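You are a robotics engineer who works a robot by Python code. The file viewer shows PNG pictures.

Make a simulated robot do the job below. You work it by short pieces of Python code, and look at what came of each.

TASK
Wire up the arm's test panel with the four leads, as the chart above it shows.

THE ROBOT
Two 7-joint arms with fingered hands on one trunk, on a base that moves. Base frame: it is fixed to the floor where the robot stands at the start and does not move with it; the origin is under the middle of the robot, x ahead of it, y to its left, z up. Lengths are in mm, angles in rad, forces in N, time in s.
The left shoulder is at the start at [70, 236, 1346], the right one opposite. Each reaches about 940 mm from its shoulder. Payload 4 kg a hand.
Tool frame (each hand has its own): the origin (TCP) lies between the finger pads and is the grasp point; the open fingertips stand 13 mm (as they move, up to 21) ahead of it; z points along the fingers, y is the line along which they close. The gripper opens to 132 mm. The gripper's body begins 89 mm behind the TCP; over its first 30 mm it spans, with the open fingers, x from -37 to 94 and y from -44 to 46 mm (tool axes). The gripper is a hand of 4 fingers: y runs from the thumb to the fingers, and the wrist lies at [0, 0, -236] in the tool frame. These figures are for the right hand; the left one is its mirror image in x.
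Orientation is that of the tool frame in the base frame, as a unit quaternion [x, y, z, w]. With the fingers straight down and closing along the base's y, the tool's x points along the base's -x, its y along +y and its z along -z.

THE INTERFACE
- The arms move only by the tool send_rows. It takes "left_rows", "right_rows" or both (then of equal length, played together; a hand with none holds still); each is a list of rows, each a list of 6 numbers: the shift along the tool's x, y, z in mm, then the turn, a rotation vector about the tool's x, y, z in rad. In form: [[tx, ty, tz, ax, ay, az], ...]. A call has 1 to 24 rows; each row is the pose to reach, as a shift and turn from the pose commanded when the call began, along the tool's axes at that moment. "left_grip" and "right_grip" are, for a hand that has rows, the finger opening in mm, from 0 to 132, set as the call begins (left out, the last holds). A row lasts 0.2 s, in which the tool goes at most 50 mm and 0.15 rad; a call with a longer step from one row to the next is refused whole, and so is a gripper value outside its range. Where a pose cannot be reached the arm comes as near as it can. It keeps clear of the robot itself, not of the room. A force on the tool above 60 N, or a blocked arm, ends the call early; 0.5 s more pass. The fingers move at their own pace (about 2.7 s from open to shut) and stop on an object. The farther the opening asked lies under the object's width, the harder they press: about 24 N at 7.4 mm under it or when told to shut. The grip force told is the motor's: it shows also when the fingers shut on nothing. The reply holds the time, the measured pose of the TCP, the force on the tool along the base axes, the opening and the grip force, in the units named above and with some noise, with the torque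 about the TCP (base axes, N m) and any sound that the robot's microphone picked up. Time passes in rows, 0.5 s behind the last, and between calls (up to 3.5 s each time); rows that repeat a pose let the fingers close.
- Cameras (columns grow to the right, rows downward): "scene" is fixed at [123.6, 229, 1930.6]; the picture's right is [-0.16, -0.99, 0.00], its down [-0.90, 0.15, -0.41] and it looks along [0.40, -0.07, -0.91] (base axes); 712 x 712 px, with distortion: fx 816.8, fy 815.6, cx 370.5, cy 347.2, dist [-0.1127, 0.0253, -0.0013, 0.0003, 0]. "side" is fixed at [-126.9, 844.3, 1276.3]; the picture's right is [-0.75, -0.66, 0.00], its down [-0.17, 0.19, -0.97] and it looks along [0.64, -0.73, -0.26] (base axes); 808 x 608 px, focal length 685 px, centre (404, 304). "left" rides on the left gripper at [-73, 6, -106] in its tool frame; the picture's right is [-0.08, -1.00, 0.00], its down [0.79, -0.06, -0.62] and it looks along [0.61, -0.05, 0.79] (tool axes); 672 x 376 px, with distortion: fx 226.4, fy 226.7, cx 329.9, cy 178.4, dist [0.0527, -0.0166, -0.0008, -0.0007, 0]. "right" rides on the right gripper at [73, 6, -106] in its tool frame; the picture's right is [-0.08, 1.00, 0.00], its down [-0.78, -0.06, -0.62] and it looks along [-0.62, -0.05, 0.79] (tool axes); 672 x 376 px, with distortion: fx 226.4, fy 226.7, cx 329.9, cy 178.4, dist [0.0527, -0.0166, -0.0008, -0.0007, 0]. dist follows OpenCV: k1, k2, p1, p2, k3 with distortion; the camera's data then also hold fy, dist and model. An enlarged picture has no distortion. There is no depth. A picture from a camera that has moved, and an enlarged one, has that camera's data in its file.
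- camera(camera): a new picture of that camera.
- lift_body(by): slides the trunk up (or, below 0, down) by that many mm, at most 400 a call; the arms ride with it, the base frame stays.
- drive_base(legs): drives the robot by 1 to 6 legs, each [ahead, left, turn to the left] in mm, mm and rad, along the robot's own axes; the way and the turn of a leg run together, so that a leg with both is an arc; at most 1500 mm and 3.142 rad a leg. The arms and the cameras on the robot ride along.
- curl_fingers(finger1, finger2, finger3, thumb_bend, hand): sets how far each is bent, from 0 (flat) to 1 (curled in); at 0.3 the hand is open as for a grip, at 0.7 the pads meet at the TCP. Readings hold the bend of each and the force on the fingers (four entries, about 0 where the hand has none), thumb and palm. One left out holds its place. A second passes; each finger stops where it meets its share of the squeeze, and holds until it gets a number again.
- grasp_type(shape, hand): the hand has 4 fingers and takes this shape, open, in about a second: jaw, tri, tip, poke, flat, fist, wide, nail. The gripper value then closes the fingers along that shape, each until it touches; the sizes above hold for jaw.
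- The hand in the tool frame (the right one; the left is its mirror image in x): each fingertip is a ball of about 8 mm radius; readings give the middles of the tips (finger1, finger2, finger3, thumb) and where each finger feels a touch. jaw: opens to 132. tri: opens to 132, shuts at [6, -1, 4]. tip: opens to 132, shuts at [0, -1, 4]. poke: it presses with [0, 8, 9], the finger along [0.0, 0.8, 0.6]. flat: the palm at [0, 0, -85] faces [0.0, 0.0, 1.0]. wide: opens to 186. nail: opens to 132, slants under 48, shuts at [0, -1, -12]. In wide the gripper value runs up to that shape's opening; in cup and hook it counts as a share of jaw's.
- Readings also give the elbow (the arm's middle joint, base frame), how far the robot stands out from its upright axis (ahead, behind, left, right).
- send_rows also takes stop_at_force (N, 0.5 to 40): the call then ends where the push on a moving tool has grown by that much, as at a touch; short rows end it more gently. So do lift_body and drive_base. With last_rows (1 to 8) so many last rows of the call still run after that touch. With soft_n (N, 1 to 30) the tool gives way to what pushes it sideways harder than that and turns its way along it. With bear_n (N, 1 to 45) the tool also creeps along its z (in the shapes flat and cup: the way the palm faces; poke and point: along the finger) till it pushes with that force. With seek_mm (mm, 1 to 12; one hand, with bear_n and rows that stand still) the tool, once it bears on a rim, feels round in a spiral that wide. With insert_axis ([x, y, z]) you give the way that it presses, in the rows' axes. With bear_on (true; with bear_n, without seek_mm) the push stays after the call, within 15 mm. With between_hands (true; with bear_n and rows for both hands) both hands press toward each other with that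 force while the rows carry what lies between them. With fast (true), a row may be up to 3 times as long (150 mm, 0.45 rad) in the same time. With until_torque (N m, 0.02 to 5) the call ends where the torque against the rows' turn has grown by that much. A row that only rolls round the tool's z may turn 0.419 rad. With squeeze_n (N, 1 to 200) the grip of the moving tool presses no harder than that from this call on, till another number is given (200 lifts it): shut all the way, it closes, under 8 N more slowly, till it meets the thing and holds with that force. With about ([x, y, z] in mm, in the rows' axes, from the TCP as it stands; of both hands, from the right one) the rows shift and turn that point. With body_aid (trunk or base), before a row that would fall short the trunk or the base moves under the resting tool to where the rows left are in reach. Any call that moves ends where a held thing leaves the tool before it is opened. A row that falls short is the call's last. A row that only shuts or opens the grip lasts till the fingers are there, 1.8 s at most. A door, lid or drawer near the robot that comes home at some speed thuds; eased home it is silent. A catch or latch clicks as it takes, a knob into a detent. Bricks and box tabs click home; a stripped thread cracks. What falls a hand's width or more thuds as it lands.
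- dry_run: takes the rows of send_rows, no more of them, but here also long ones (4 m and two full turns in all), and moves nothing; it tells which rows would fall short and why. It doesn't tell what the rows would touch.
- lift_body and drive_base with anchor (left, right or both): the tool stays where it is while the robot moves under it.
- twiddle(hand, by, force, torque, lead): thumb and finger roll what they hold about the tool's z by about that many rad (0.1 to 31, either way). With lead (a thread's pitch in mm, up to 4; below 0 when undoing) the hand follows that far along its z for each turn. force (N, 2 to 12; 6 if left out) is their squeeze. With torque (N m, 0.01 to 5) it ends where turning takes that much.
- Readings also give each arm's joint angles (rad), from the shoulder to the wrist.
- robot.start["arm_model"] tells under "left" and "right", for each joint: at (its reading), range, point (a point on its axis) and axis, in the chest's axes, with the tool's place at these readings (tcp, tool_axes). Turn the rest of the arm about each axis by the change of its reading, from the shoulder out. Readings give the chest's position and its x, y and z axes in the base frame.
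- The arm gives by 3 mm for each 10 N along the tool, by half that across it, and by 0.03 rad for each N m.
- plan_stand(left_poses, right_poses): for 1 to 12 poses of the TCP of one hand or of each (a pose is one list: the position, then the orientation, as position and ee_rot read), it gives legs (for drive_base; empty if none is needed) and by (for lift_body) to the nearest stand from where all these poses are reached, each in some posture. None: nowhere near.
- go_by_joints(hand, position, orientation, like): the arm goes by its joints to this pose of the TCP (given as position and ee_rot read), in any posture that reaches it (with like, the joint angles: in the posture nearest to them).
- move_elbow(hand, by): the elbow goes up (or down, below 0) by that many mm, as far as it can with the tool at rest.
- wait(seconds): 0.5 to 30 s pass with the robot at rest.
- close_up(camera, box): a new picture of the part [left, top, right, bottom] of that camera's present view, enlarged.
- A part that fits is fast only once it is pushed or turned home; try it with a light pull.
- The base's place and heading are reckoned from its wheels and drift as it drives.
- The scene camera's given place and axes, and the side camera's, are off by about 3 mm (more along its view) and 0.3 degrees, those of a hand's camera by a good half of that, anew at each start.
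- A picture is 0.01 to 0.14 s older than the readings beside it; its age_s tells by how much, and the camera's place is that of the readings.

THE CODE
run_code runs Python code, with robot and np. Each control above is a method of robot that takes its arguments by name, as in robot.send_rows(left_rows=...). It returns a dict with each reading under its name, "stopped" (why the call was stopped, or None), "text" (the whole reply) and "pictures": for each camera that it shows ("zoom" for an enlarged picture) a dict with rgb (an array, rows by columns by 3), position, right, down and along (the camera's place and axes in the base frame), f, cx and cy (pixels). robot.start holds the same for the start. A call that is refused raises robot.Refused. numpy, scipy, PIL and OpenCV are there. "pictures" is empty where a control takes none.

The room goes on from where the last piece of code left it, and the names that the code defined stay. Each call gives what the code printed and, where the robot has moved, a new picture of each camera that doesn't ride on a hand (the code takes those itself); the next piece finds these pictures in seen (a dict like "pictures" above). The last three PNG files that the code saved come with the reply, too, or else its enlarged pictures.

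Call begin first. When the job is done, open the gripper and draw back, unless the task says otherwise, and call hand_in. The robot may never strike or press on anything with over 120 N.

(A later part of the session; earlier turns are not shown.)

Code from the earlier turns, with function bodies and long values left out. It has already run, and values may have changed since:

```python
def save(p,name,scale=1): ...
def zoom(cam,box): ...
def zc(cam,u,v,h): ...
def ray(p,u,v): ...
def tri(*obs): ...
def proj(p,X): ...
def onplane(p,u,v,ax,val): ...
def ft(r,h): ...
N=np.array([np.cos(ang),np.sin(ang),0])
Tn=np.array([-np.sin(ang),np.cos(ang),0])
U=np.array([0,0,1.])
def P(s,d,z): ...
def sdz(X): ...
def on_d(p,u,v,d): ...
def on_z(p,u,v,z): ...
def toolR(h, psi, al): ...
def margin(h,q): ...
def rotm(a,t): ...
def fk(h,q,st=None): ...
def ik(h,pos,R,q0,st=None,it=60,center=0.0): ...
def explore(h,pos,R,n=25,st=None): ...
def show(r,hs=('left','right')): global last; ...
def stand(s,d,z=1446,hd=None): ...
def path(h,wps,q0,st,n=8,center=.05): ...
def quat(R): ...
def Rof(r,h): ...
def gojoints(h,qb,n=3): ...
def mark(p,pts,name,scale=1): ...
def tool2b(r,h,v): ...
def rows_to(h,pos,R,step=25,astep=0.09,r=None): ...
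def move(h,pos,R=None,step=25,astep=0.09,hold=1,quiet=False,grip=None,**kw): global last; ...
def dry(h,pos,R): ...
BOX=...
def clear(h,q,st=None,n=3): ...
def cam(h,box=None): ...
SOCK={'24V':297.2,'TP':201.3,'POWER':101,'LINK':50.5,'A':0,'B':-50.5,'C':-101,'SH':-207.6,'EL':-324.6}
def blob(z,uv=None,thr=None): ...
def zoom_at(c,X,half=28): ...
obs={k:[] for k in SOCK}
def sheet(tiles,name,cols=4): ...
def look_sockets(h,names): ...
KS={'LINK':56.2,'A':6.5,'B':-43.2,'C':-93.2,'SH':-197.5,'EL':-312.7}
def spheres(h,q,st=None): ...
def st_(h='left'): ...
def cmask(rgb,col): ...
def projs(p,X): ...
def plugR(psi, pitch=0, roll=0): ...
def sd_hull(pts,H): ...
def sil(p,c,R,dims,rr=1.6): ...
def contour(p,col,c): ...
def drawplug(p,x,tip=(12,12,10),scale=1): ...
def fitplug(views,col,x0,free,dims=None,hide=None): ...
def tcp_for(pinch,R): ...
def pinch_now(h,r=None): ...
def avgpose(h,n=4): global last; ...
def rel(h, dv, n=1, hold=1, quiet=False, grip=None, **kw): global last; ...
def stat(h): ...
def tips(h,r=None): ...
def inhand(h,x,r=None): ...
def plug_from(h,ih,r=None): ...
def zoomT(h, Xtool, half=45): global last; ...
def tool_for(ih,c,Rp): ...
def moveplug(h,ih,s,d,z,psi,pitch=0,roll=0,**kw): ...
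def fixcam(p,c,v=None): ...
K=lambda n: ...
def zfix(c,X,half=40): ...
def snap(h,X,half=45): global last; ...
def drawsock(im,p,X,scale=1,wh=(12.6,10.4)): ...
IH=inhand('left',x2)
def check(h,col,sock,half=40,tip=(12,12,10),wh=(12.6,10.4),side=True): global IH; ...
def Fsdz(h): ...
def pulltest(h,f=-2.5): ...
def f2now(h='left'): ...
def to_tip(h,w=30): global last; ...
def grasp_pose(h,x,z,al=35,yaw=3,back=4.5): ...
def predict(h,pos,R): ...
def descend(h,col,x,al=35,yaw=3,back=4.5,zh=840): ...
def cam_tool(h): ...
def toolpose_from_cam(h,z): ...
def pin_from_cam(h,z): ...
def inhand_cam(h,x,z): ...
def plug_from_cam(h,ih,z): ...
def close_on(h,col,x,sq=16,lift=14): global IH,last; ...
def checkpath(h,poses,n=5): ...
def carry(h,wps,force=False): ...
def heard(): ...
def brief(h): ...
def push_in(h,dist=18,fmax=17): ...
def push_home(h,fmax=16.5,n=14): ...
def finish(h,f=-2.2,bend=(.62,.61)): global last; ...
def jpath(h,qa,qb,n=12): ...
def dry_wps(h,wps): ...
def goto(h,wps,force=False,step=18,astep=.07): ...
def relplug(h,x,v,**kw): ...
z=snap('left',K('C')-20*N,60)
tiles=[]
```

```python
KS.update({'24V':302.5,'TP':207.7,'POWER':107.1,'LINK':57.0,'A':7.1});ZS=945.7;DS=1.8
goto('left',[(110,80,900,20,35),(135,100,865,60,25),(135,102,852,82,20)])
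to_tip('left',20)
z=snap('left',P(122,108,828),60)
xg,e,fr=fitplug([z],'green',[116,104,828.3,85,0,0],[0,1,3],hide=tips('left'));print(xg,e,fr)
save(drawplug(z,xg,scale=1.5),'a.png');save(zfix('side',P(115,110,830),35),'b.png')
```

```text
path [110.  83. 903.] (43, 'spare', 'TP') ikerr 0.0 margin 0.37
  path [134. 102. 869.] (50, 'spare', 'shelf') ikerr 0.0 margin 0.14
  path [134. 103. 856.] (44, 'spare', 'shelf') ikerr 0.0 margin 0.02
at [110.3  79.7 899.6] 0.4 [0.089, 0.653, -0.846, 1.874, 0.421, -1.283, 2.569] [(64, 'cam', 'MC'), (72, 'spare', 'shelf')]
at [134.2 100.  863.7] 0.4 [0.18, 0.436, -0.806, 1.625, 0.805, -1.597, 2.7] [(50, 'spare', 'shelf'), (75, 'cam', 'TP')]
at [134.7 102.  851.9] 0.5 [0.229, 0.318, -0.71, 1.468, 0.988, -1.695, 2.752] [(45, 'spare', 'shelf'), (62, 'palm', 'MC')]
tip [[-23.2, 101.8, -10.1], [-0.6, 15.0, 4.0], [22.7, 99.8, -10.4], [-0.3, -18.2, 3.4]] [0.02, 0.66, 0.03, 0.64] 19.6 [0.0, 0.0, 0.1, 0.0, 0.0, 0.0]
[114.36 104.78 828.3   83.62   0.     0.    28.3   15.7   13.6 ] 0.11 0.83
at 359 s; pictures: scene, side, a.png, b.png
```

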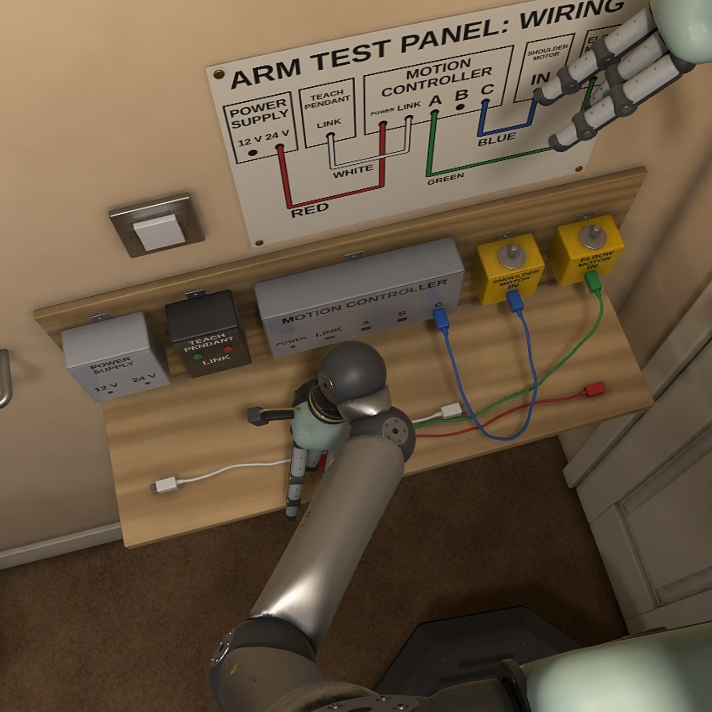

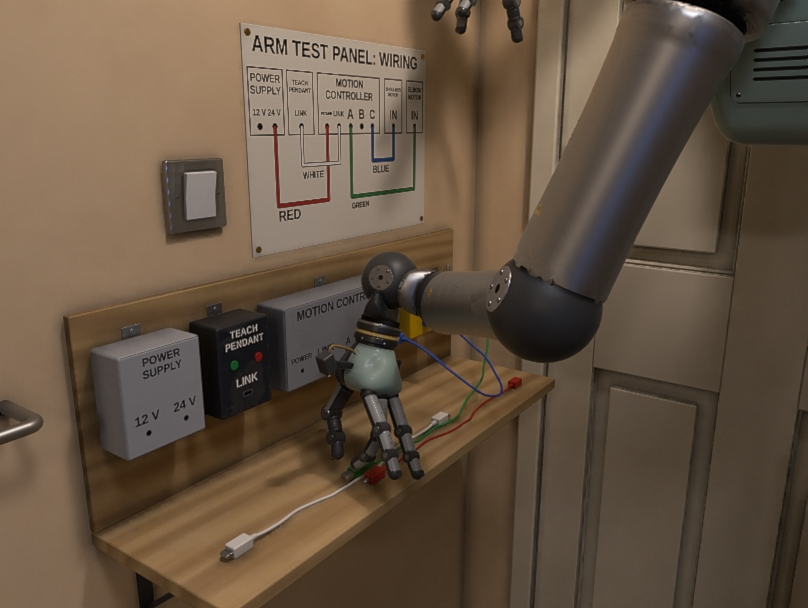

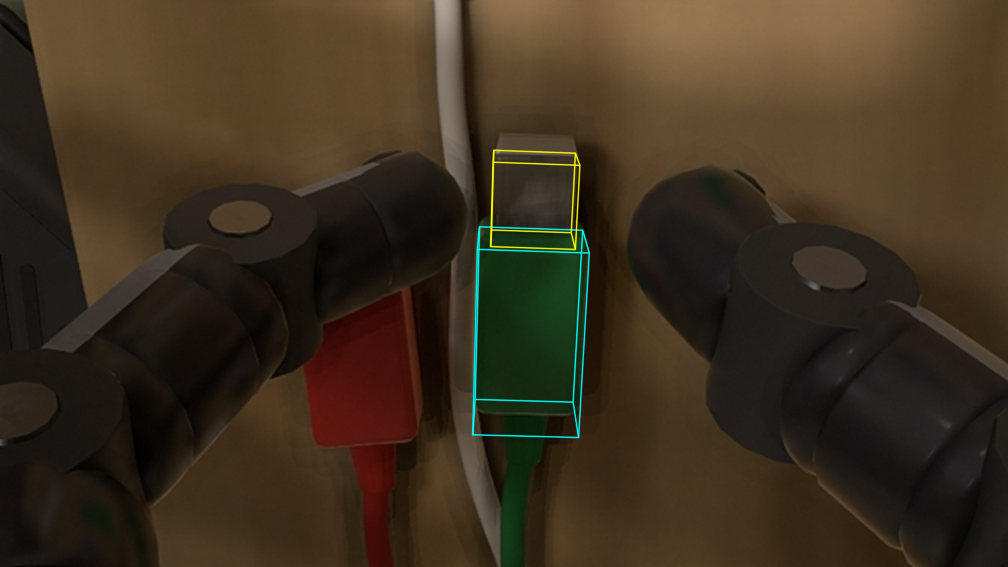

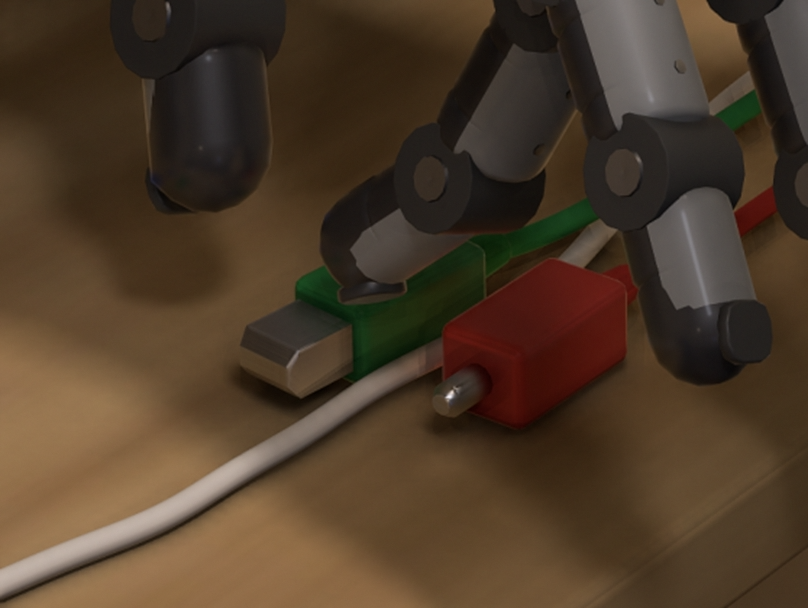

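```python
xg[:2]=[116.3,104.6]
pos,R=grasp_pose('left',xg,845,al=20,yaw=0,back=-22.5)
move('left',pos,R,step=6,hold=2,quiet=True);stat('left')
rel('left',(0,0,-17),n=17,hold=0,stop_at_force=2.5)
z=snap('left',P(*xg[:3])+12*Tn,60);save(z,'a.png',1.5)
if sdz(pinch_now('left'))[2]<834:
    rel('left',(0,0,0.3),hold=5,grip=0,squeeze_n=10)
    last=robot.curl_fingers(finger1=0,finger3=0,hand='left');stat('left')
    rel('left',(0,0,5),n=3,hold=1)
    z=snap('left',P(*xg[:3])+12*Tn,60);save(z,'b.png',1.5);save(zfix('side',P(115,110,830),35),'c.png')
```

```text
pinch [138.  101.9 845.4] F(s,d,z) [ 0.2  0.9 -0.3] w 20.0 g 0.0 ff [0.1, 0.0, 0.1, 0.0, 0.1, 0.0]  
pinch [137.7 101.1 831. ] F(s,d,z) [ 0.6 -0.4  0.4] w 20.1 g 0.1 ff [0.1, 0.0, 0.0, 0.0, 0.3, 0.0] STOP stopped in row 16 (left hand): the force on the tool changed by as much as was asked; the 
   >> left_touch: [-, -, -, [6.4, -21.9, 15.8]]
pinch [137.7 101.1 831.3] F(s,d,z) [-0.2 -0.7  2.2] w 5.9 g 4.4 ff [0.0, 5.2, 0.1, 0.0, 5.9, 0.0]  
   >> left_touch: [-, [-0.2, 4.8, 4.7], -, [-0.1, -7.0, 6.0]]
pinch [137.8 101.2 831.3] F(s,d,z) [-0.4 -0.6  1.1] w 90.6 g 5.7 ff [0.1, 5.2, 0.1, 0.1, 5.8, 0.1]  
   >> left_touch: [-, [0.1, 5.1, 5.6], -, [1.0, -6.7, 4.3]]
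pinch [139.6 101.5 837.1] F(s,d,z) [-0.9  0.6 -0.2] w 94.7 g 4.6 ff [0.1, 5.0, 0.1, 0.1, 5.0, 0.1]  
   >> left_touch: [-, [-0.1, 5.7, 4.3], -, [0.2, -5.6, 4.7]]
at 369 s; pictures: scene, side, a.png, b.png, c.png
```

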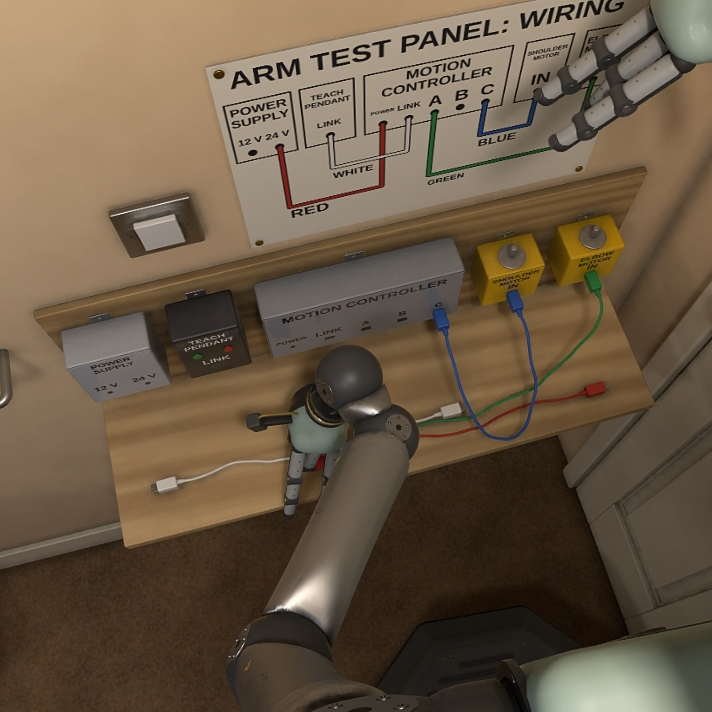

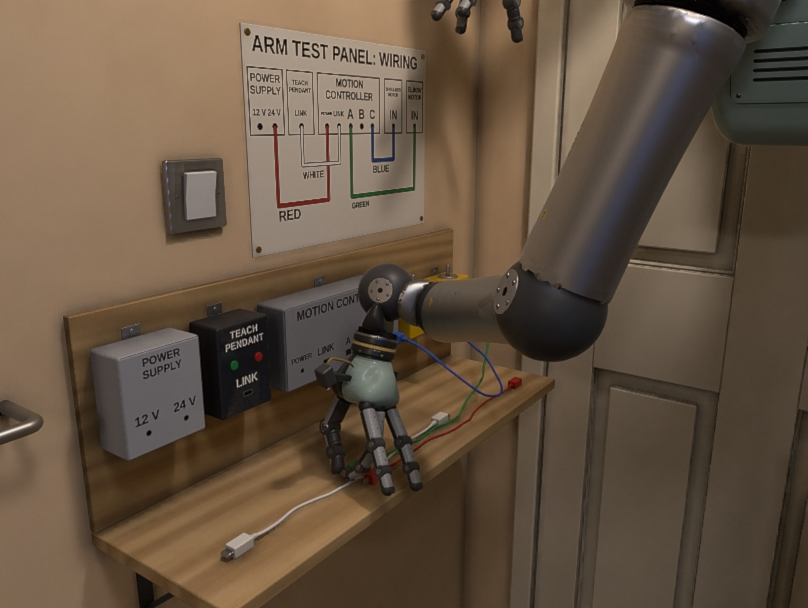

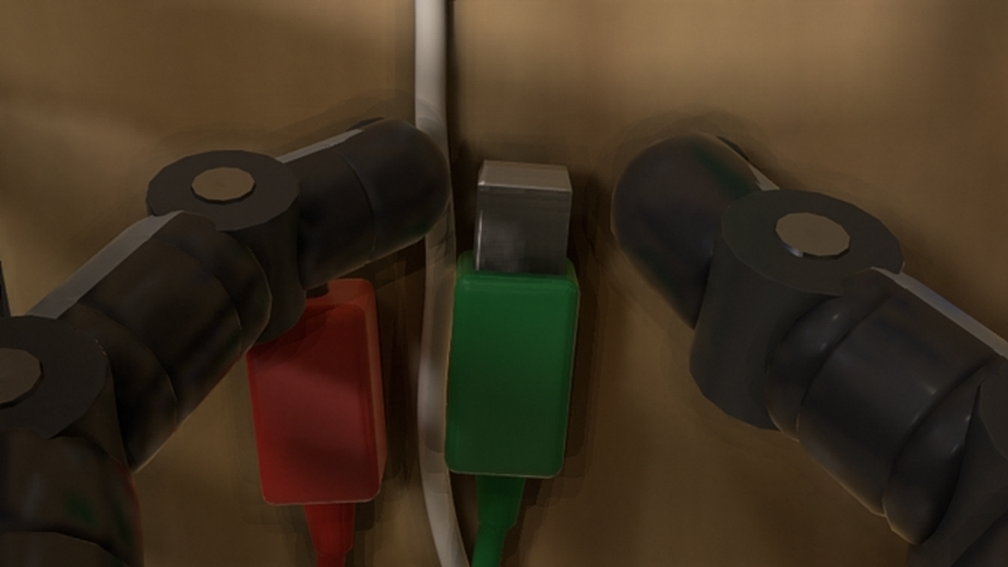

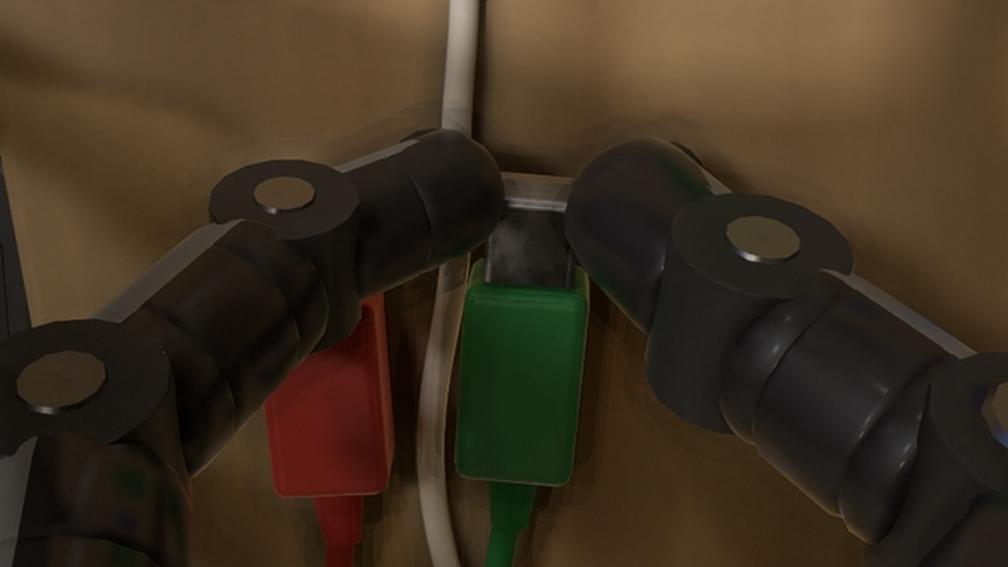

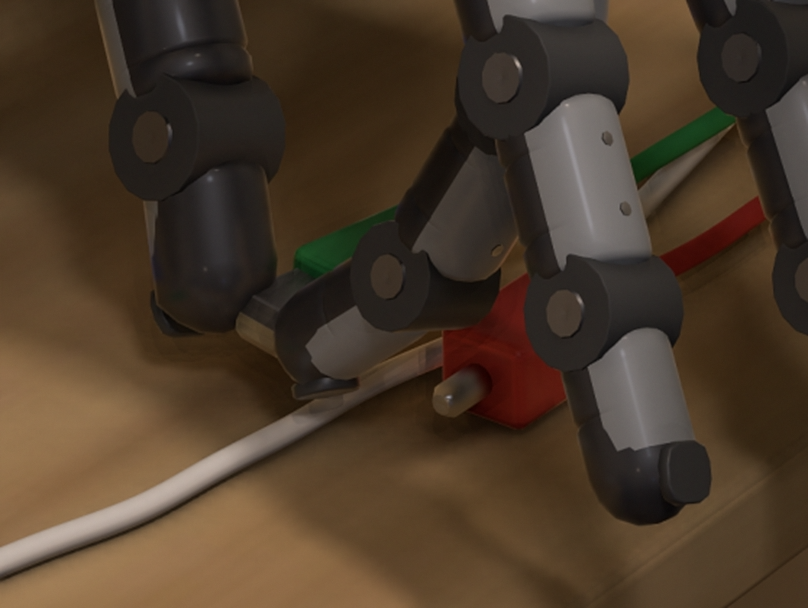

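```python
rel('left',(0,0,2),n=1,hold=0,quiet=True)
rel('left',(-10,-37,0),n=12,hold=1);st_()
rel('left',(0,0,-10),n=10,hold=0,stop_at_force=2)
last=robot.curl_fingers(finger2=.64,thumb_bend=.63,hand='left');stat('left')
rel('left',(0,0,20),n=3,hold=1,quiet=True)
xg[0]-=10;xg[1]-=37
pos,R=grasp_pose('left',xg,853,al=34,yaw=3)
print(checkpath('left',[(pos,R),(pos-22*U,R)]))
move('left',pos,R,step=10,astep=.05,quiet=True)
to_tip('left',26)
z=snap('left',P(*xg[:3]),55);xg,e,fr=fitplug([z],'green',xg,[0,1,3],hide=tips('left'));print(xg,e,fr)
save(drawplug(z,xg,scale=1.5),'a.png');save(cam('left'),'b.png',1.5)
```

```text
pinch [129.1  65.3 840.1] F(s,d,z) [ 0.5  0.3 -1.5] w 94.7 g 5.5 ff [0.1, 4.9, 0.0, 0.1, 4.9, 0.1]  
   >> left_touch: [-, [0.7, 5.1, 5.5], -, [-0.2, -5.9, 4.0]]
   clear [(21, 'spare', 'shelf'), (23, 'palm', 'MC'), (24, 'neck', 'MC'), (30, 'wrist', 'MC')]
pinch [129.7  64.4 832.8] F(s,d,z) [-0.1  0.3  0.5] w 94.6 g 5.3 ff [0.0, 5.3, 0.1, 0.0, 5.8, 0.0] STOP stopped in row 10 (left hand): the force on the tool changed by as much as was asked; the 
   >> left_touch: [-, [-0.7, 5.8, 5.0], -, [1.4, -6.7, 4.8]]
pinch [129.4  64.5 832.6] F(s,d,z) [ 0.  -0.9  0.2] w 101.1 g 0.1 ff [0.0, 0.1, 0.0, 0.0, 0.1, 0.1]  
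  path [100.  69. 856.] (23, 'palm', 'MC') ikerr 0.0 margin 0.14
  path [100.  69. 834.] (7, 'spare', 'shelf') ikerr 0.0 margin 0.14
True
tip [[-22.8, 101.1, -11.5], [-1.1, 20.0, 5.1], [23.1, 101.5, -12.1], [0.2, -22.3, 2.6]] [0.01, 0.63, 0.01, 0.61] 27.9 [0.0, 0.0, 0.1, 0.1, 0.0, 0.0]
[104.68  67.99 828.3   76.69   0.     0.    28.3   15.7   13.6 ] 0.08 0.94
at 381 s; pictures: scene, side, a.png, b.png
```

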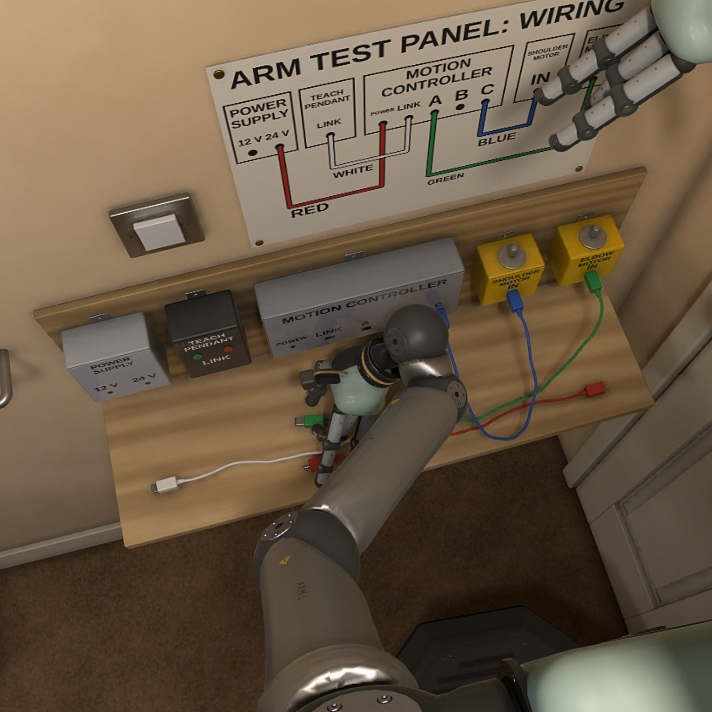

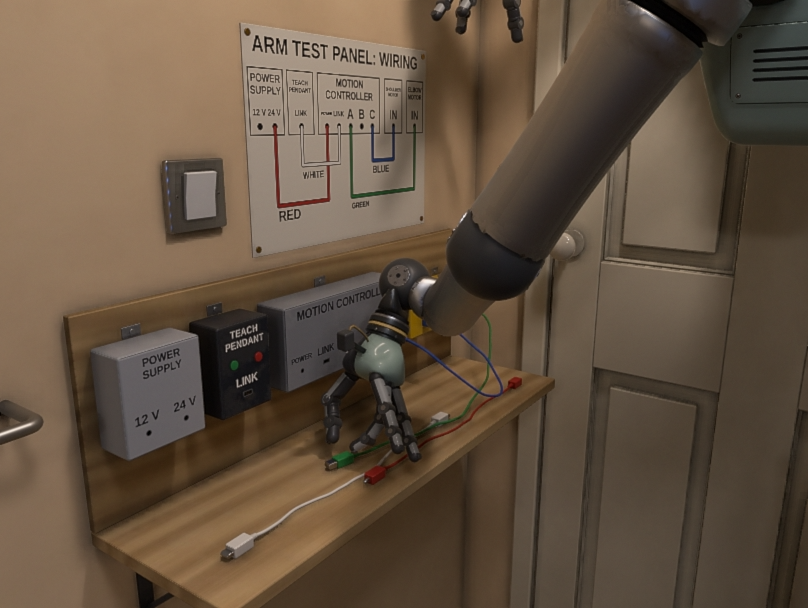

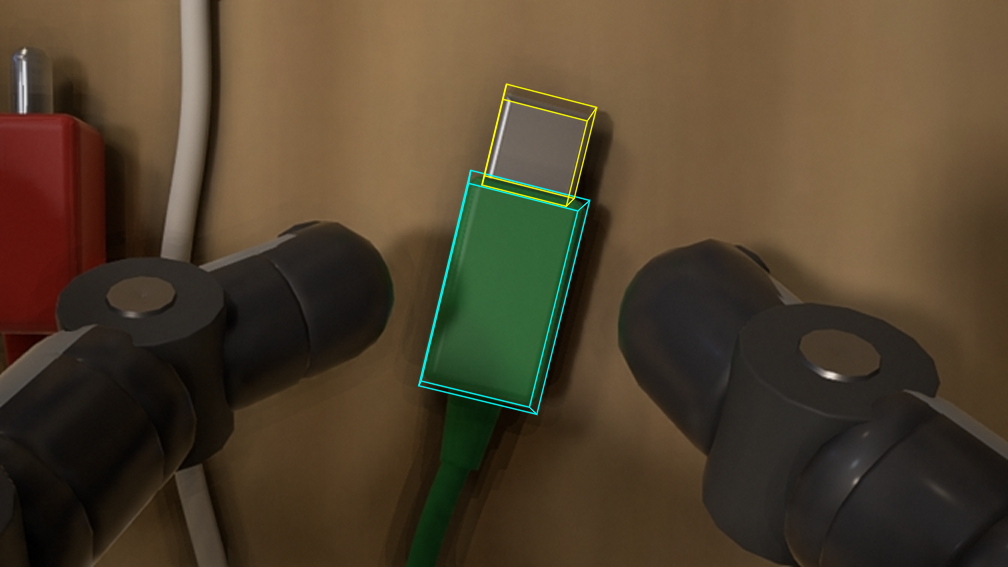

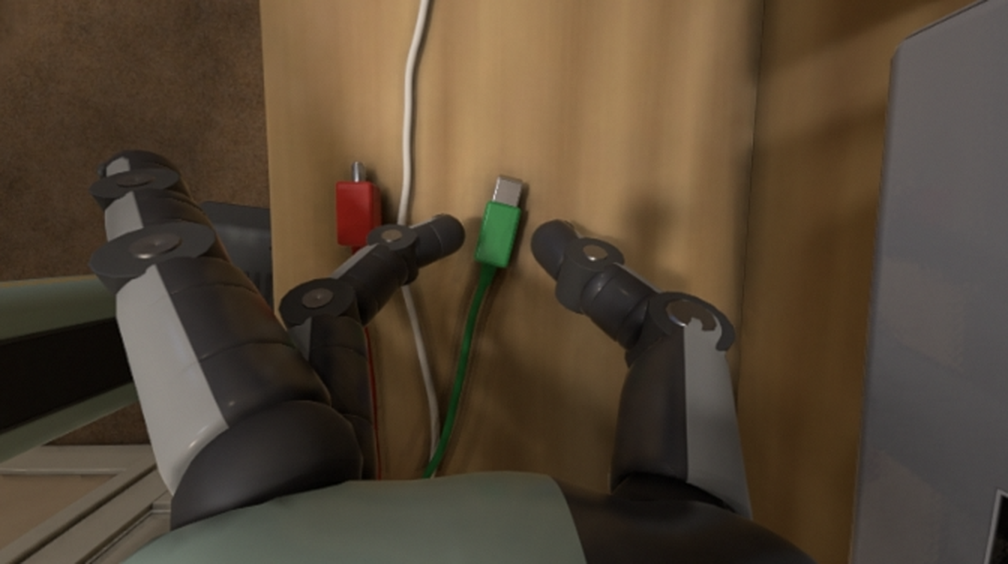

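```python
xg=descend('left','green',xg,al=34,yaw=3.5)
if sdz(pinch_now('left'))[2]<833:
    xg=close_on('left','green',xg)
    K=lambda n:P(KS[n],DS,ZS)
    if last['left_finger forces'][1]>8:
        carry('left',[(95,72,880,60),(50,62,930,15),(7.1,52,946,0),(7.1,34.5,946,0)])
        z,x2=check('left','green',K('A'),50)
```

```text
pinch [101.7  69.9 839.3] F(s,d,z) [ 0.7 -0.1 -0.4] w 27.1 g 0.0 ff [0.0, 0.0, 0.1, 0.1, 0.0, 0.0]  
plug [104.68  68.64 828.3   76.58   0.     0.  ] 0.06 0.93
shift [-0.99  0.16]
pinch [100.1  70.5 831.5] F(s,d,z) [-0.7  1.2  2.4] w 26.3 g 0.2 ff [0.0, 0.1, 0.1, 0.0, 2.7, 0.0] STOP stopped in row 11 (left hand): the force on the tool changed by as much as was asked; the 
   >> left_touch: [-, -, -, [5.8, -25.0, 13.6]]
plug [105.54  69.04 828.3   76.57   0.     0.  ] 0.05 0.93
pinch [100.1  69.6 832. ] F(s,d,z) [-0.8  2.4  2.4] w 12.7 g 15.9 ff [0.0, 13.9, 3.1, 0.0, 13.9, 0.0]  
   >> left_touch: [-, [0.3, 8.4, 4.6], [26.1, 90.6, 2.9], [0.2, -8.1, 2.6]]
pinch [100.5  69.3 831.2] F(s,d,z) [ 0.   0.  -0.2] w 89.2 g 14.2 ff [0.1, 14.1, 0.1, 0.0, 14.0, 0.0]  
   >> left_touch: [-, [0.3, 7.6, 4.1], -, [-0.1, -8.0, 3.5]]
fingers [[-23.1, 87.0, -0.1], [0.9, 13.3, 5.1], [23.1, 99.0, -9.1], [-0.3, -15.0, 3.8]] [0.15, 0.67, 0.04, 0.66] 89.2 [0.1, 14.1, 0.1, 0.0, 14.0, 0.0]
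plug [103.95  70.18 828.91  76.11   0.     0.  ] 0.05 0.87
in hand [-0.83 -0.68  8.74]
pinch [100.1  70.5 844.9] F(s,d,z) [-0.  -1.1 -0.2] w 89.7 g 14.0 ff [0.0, 14.1, 0.0, 0.0, 14.0, 0.0]  
   >> left_touch: [-, [0.0, 8.3, 3.8], -, [-0.2, -7.3, 3.6]]
  path [ 90.  75. 887.] (28, 'spare', 'shelf') ikerr 0.0 margin 0.18
  path [ 49.  67. 937.] (53, 'cam', 'MC') ikerr 0.0 margin 0.46
  path [  7.  58. 953.] (44, 'spare', 'MC') ikerr 0.0 margin 0.62
  path [  7.  40. 953.] (26, 'spare', 'MC') ikerr 0.0 margin 0.67
plug [ 96.4  71.6 880.1  60.   -0.1   0.1] q [0.555, 0.377, -1.347, 1.396, 1.225, -1.815, 2.683] [(56, 'palm', 'MC'), (58, 'spare', 'shelf')] ff [0.0, 13.8, 0.0, 0.0, 13.8, 0.0]
plug [ 50.   62.7 931.1  15.1   0.4  -0.3] q [0.262, 0.499, -1.03, 1.841, 0.949, -1.424, 2.115] [(57, 'cam', 'MC'), (81, 'spare', 'MC')] ff [0.0, 13.8, 0.0, 0.0, 13.8, 0.1]
plug [  6.2  52.4 946.4  -0.1  -0.2   0.2] q [0.119, 0.375, -0.768, 1.888, 0.654, -1.335, 1.918] [(44, 'spare', 'MC'), (54, 'cam', 'MC')] ff [0.0, 13.7, 0.0, 0.1, 13.8, 0.0]
plug [  8.3  34.4 945.5   0.   -0.3   0.2] q [0.119, 0.325, -0.695, 1.843, 0.599, -1.316, 1.894] [(26, 'spare', 'MC'), (41, 'cam', 'MC')] ff [0.0, 13.7, 0.1, 0.0, 13.9, 0.0]
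pred [  8.23  34.35 945.29   0.01  -0.27   0.16] 
fit  [  6.15  34.58 945.29   0.89  -0.27   0.16] 0.08 0.89
at 402 s; pictures: scene, side, a.png, c.png, b.png
```

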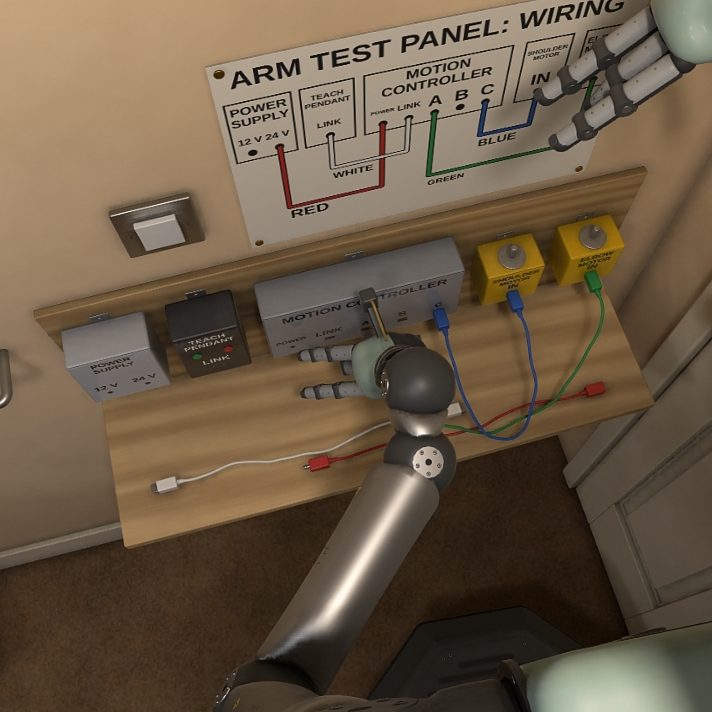

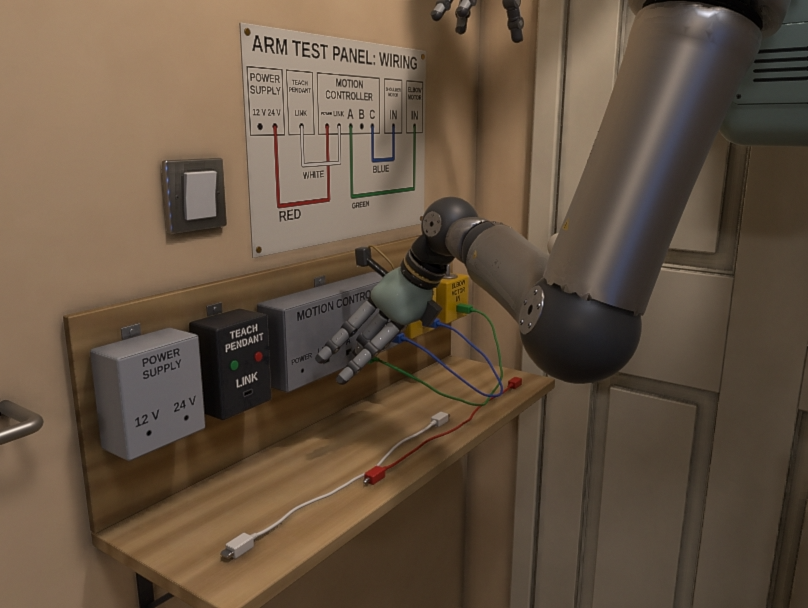

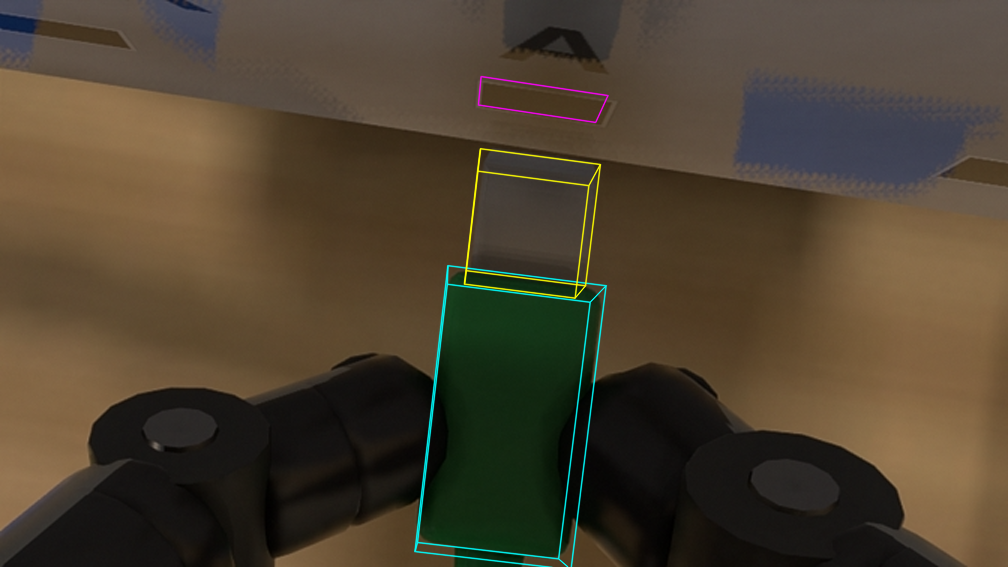

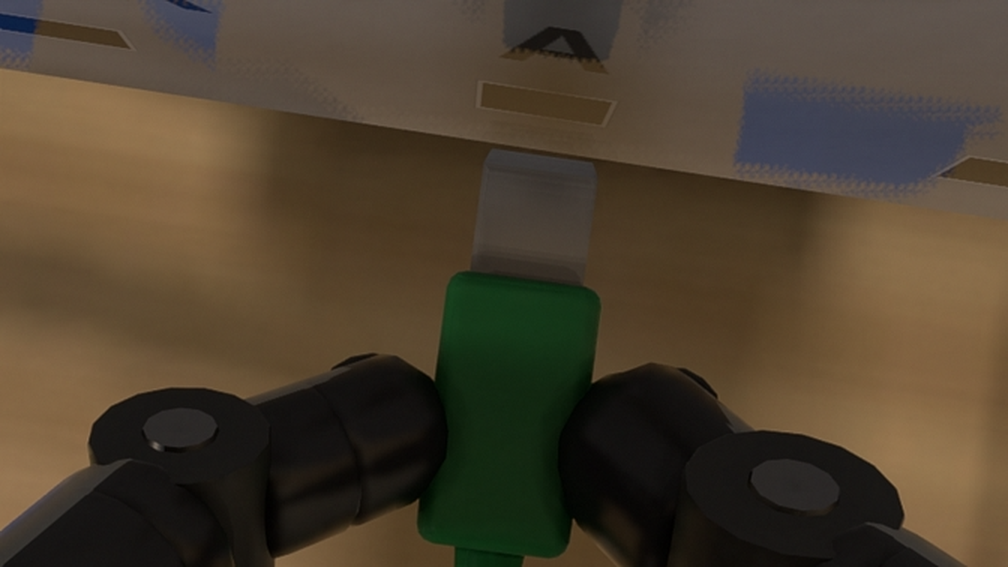

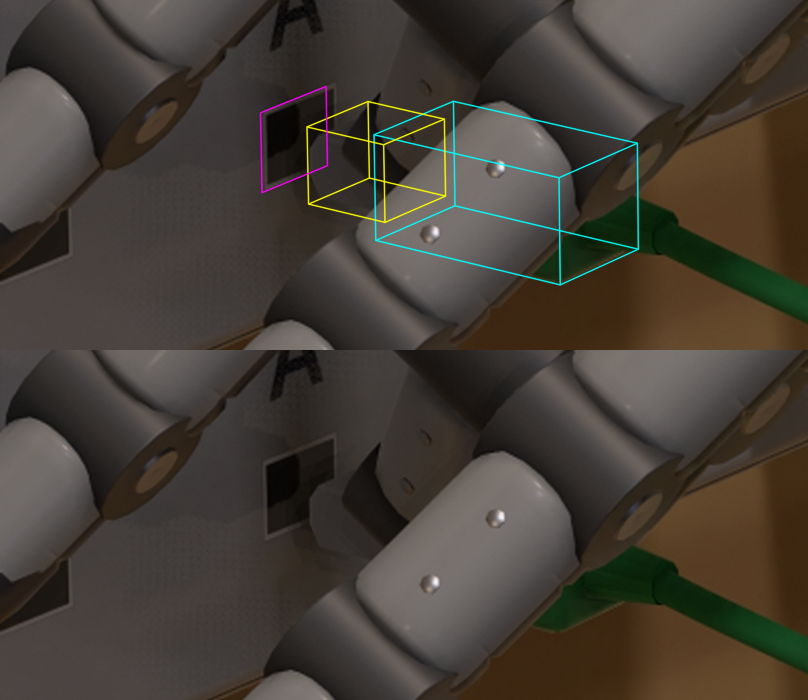

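```python
rel('left',(0.4,0,0.7),n=1,hold=1,quiet=True)
push_in('left',19)
ok=False
if plug_from('left',IH)[1]<25: ok=push_home('left');print(ok)
z,x2=check('left','green',K('A'),50,side=False)
```

```text
plug [  7.6  20.4 946.5] F [ 0.1  2.4 -1.5] ff [0.1, 14.6, 0.1, 0.0, 14.4] [] STOP
  plug [  7.7  20.2 946.1] F [-0.4  4.7  0.8] ff [0.0, 14.8, 0.0, 0.0, 14.7] [] 
  plug [  7.6  20.1 946.1] F [0.5 5.3 0.9] ff [0.1, 15.1, 0.1, 0.0, 14.5] [] 
  plug [  6.8  19.6 945.8] F [1.3 7.4 1.2] ff [0.1, 15.3, 0.0, 0.0, 14.5] [] 
  plug [  8.   20.1 946.1] F [-1.3  9.5  1.9] ff [0.1, 15.5, 0.1, 0.1, 15.4] [] 
  plug [  8.   20.1 946.1] F [-0.6 10.   2. ] ff [0.0, 15.3, 0.0, 0.1, 15.3] [] 
  plug [  7.1  20.1 946. ] F [ 0.6 11.3  1.3] ff [0.1, 16.0, 0.0, 0.0, 15.7] [] 
  plug [  7.1  19.8 946.3] F [ 0.1 12.3  1.6] ff [0.0, 16.2, 0.0, 0.0, 16.0] [] 
  plug [  7.5  15.3 946.1] F [0.2 8.2 1.5] ff [0.2, 16.1, 0.0, 0.1, 15.5] ['heard: snap'] 
  plug [  7.7  14.8 946.3] F [0.9 9.8 1.2] ff [0.8, 15.9, 0.0, 0.1, 15.7] [] 
True
pred [  7.73  14.79 946.29   0.16  -0.27   0.23] 
fit  [  7.54  15.2  946.29   1.25  -0.27   0.23] 0.42 0.47
at 413 s; pictures: scene, side, a.png, c.png
```

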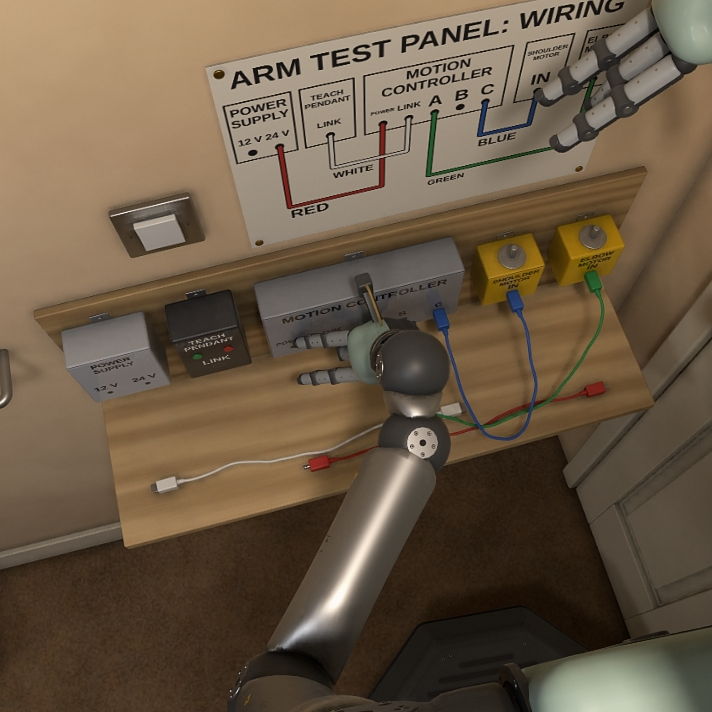

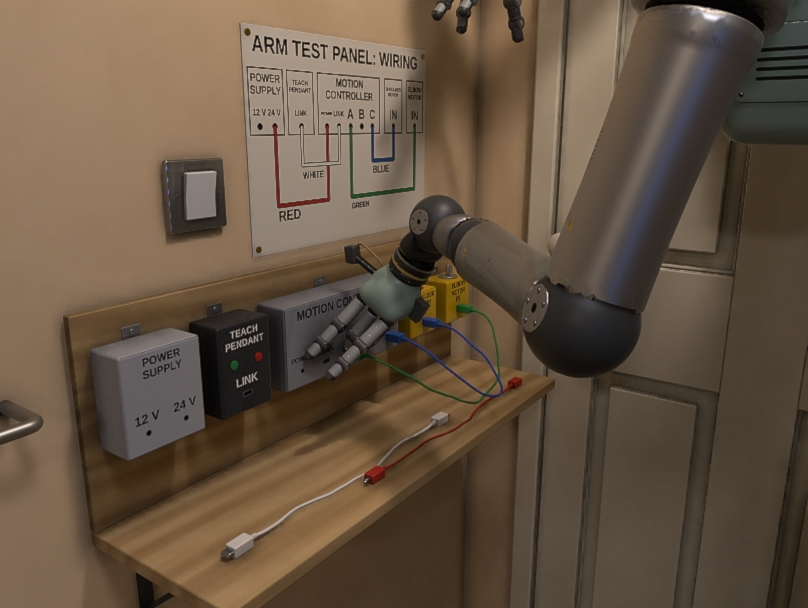

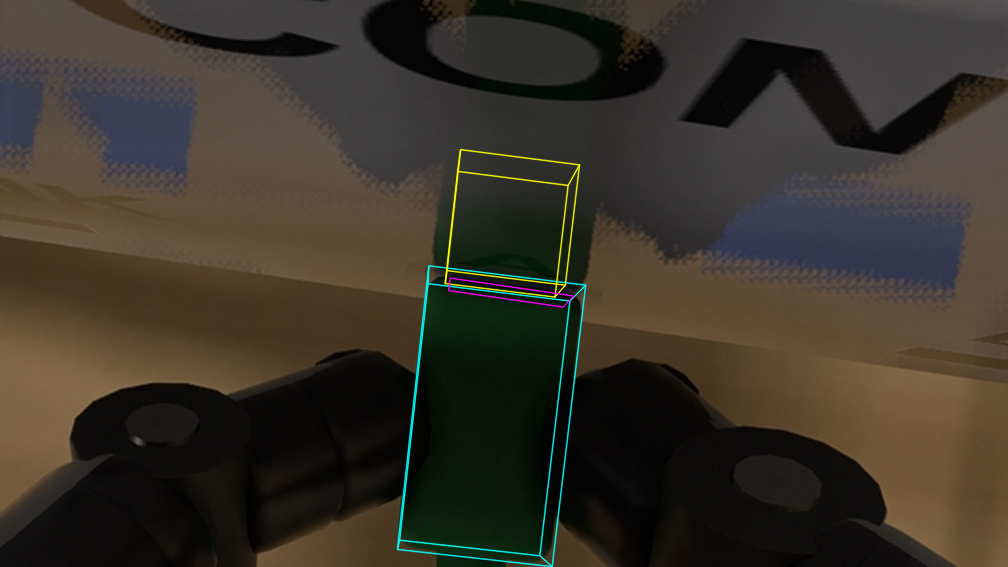

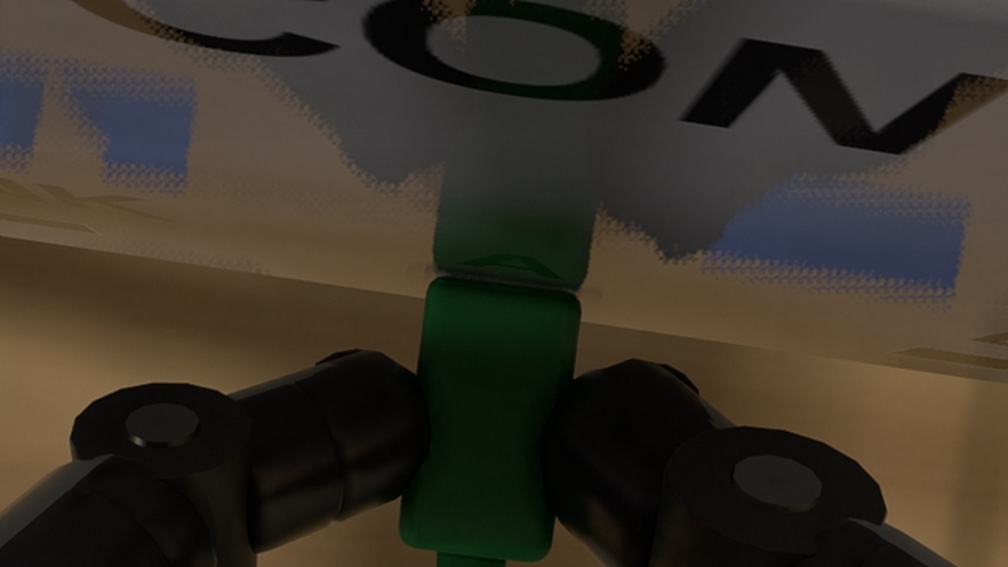

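```python
ft(last,'left')
last=robot.curl_fingers(finger1=0,finger3=0,hand='left');ft(last,'left')
finish('left')
z=snap('left',K('A')-20*N,60);save(z,'a.png',1.5)
BOX['leadsR']=([-330,0,820],[18,150,958])
goto('left',[(100,70,985,0,35),(250,110,930,20,35)],force=True)
save(zoom('side',[320,290,560,470]),'b.png');save(zoom('scene',[340,260,640,480]),'c.png')
```

```text
fingers [[-23.4, 90.0, -2.1], [-0.1, 12.1, 4.7], [23.1, 99.0, -9.1], [0.1, -14.5, 3.5]] [0.13, 0.67, 0.04, 0.66] 91.6 [0.7, 15.9, 0.0, 0.0, 15.7, 0.0]
fingers [[-22.3, 98.5, -9.3], [-0.1, 12.1, 4.7], [23.6, 98.2, -8.7], [0.1, -14.5, 3.5]] [0.04, 0.67, 0.04, 0.66] 101.4 [0.1, 16.0, 0.0, 0.1, 15.6, 0.0]
  plug [  7.7  15.1 944.5] F [0.6 9.3 2.2] ff [0.0, 16.3, 0.0, 0.0, 15.7] [] 
  plug [  7.8  15.3 944.6] F [0.2 9.6 0.7] ff [0.0, 16.3, 0.0, 0.0, 15.1] [] 
  plug [  7.9  15.6 944.7] F [-0.5  4.2 -0.2] ff [0.0, 15.7, 0.0, 0.0, 15.9] [] 
  plug [  8.1  15.5 945.9] F [1.1 2.  2.3] ff [0.0, 15.9, 0.0, 0.0, 15.2] [] 
  plug [  8.1  15.9 946. ] F [ 0.3 -3.3  1.7] ff [0.0, 15.4, 0.1, 0.1, 14.6] [] 
  plug [  8.1  15.6 945.6] F [-0.   1.8  0.9] ff [0.0, 15.5, 0.0, 0.0, 15.3] [] 
pinch [  7.7  17.2 948.2] F(s,d,z) [ 0.2  0.4 -0.8] w 111.3 g 0.0 ff [0.0, 0.0, 0.0, 0.0, 0.0, 0.0]  
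pinch [  6.2  32.9 979.1] F(s,d,z) [ 0.3 -0.3  0. ] w 115.7 g 0.0 ff [0.1, 0.0, 0.1, 0.0, 0.1, 0.0]  
pinch [  6.9  57.4 988.9] F(s,d,z) [-0.6 -0.1  0.4] w 115.7 g 0.0 ff [0.0, 0.0, 0.0, 0.0, 0.0, 0.0]  
  path [101.  72. 988.] (48, 'spare', 'MC') ikerr 0.0 margin 0.4
  path [250. 113. 933.] (66, 'spare', 'TP') ikerr 0.0 margin 0.4
at [100.5  69.3 984.1] 0.5 [-0.213, 0.108, -0.106, 2.108, 0.204, -1.285, 1.611] [(49, 'spare', 'TP'), (91, 'cam', 'MC')]
at [250.  110.3 929.9] 0.3 [-0.349, 0.04, 0.199, 2.044, 0.176, -1.114, 1.7] [(98, 'cam', 'TP'), (104, 'spare', 'shelf')]
at 428 s; pictures: scene, side, a.png, b.png, c.png
```

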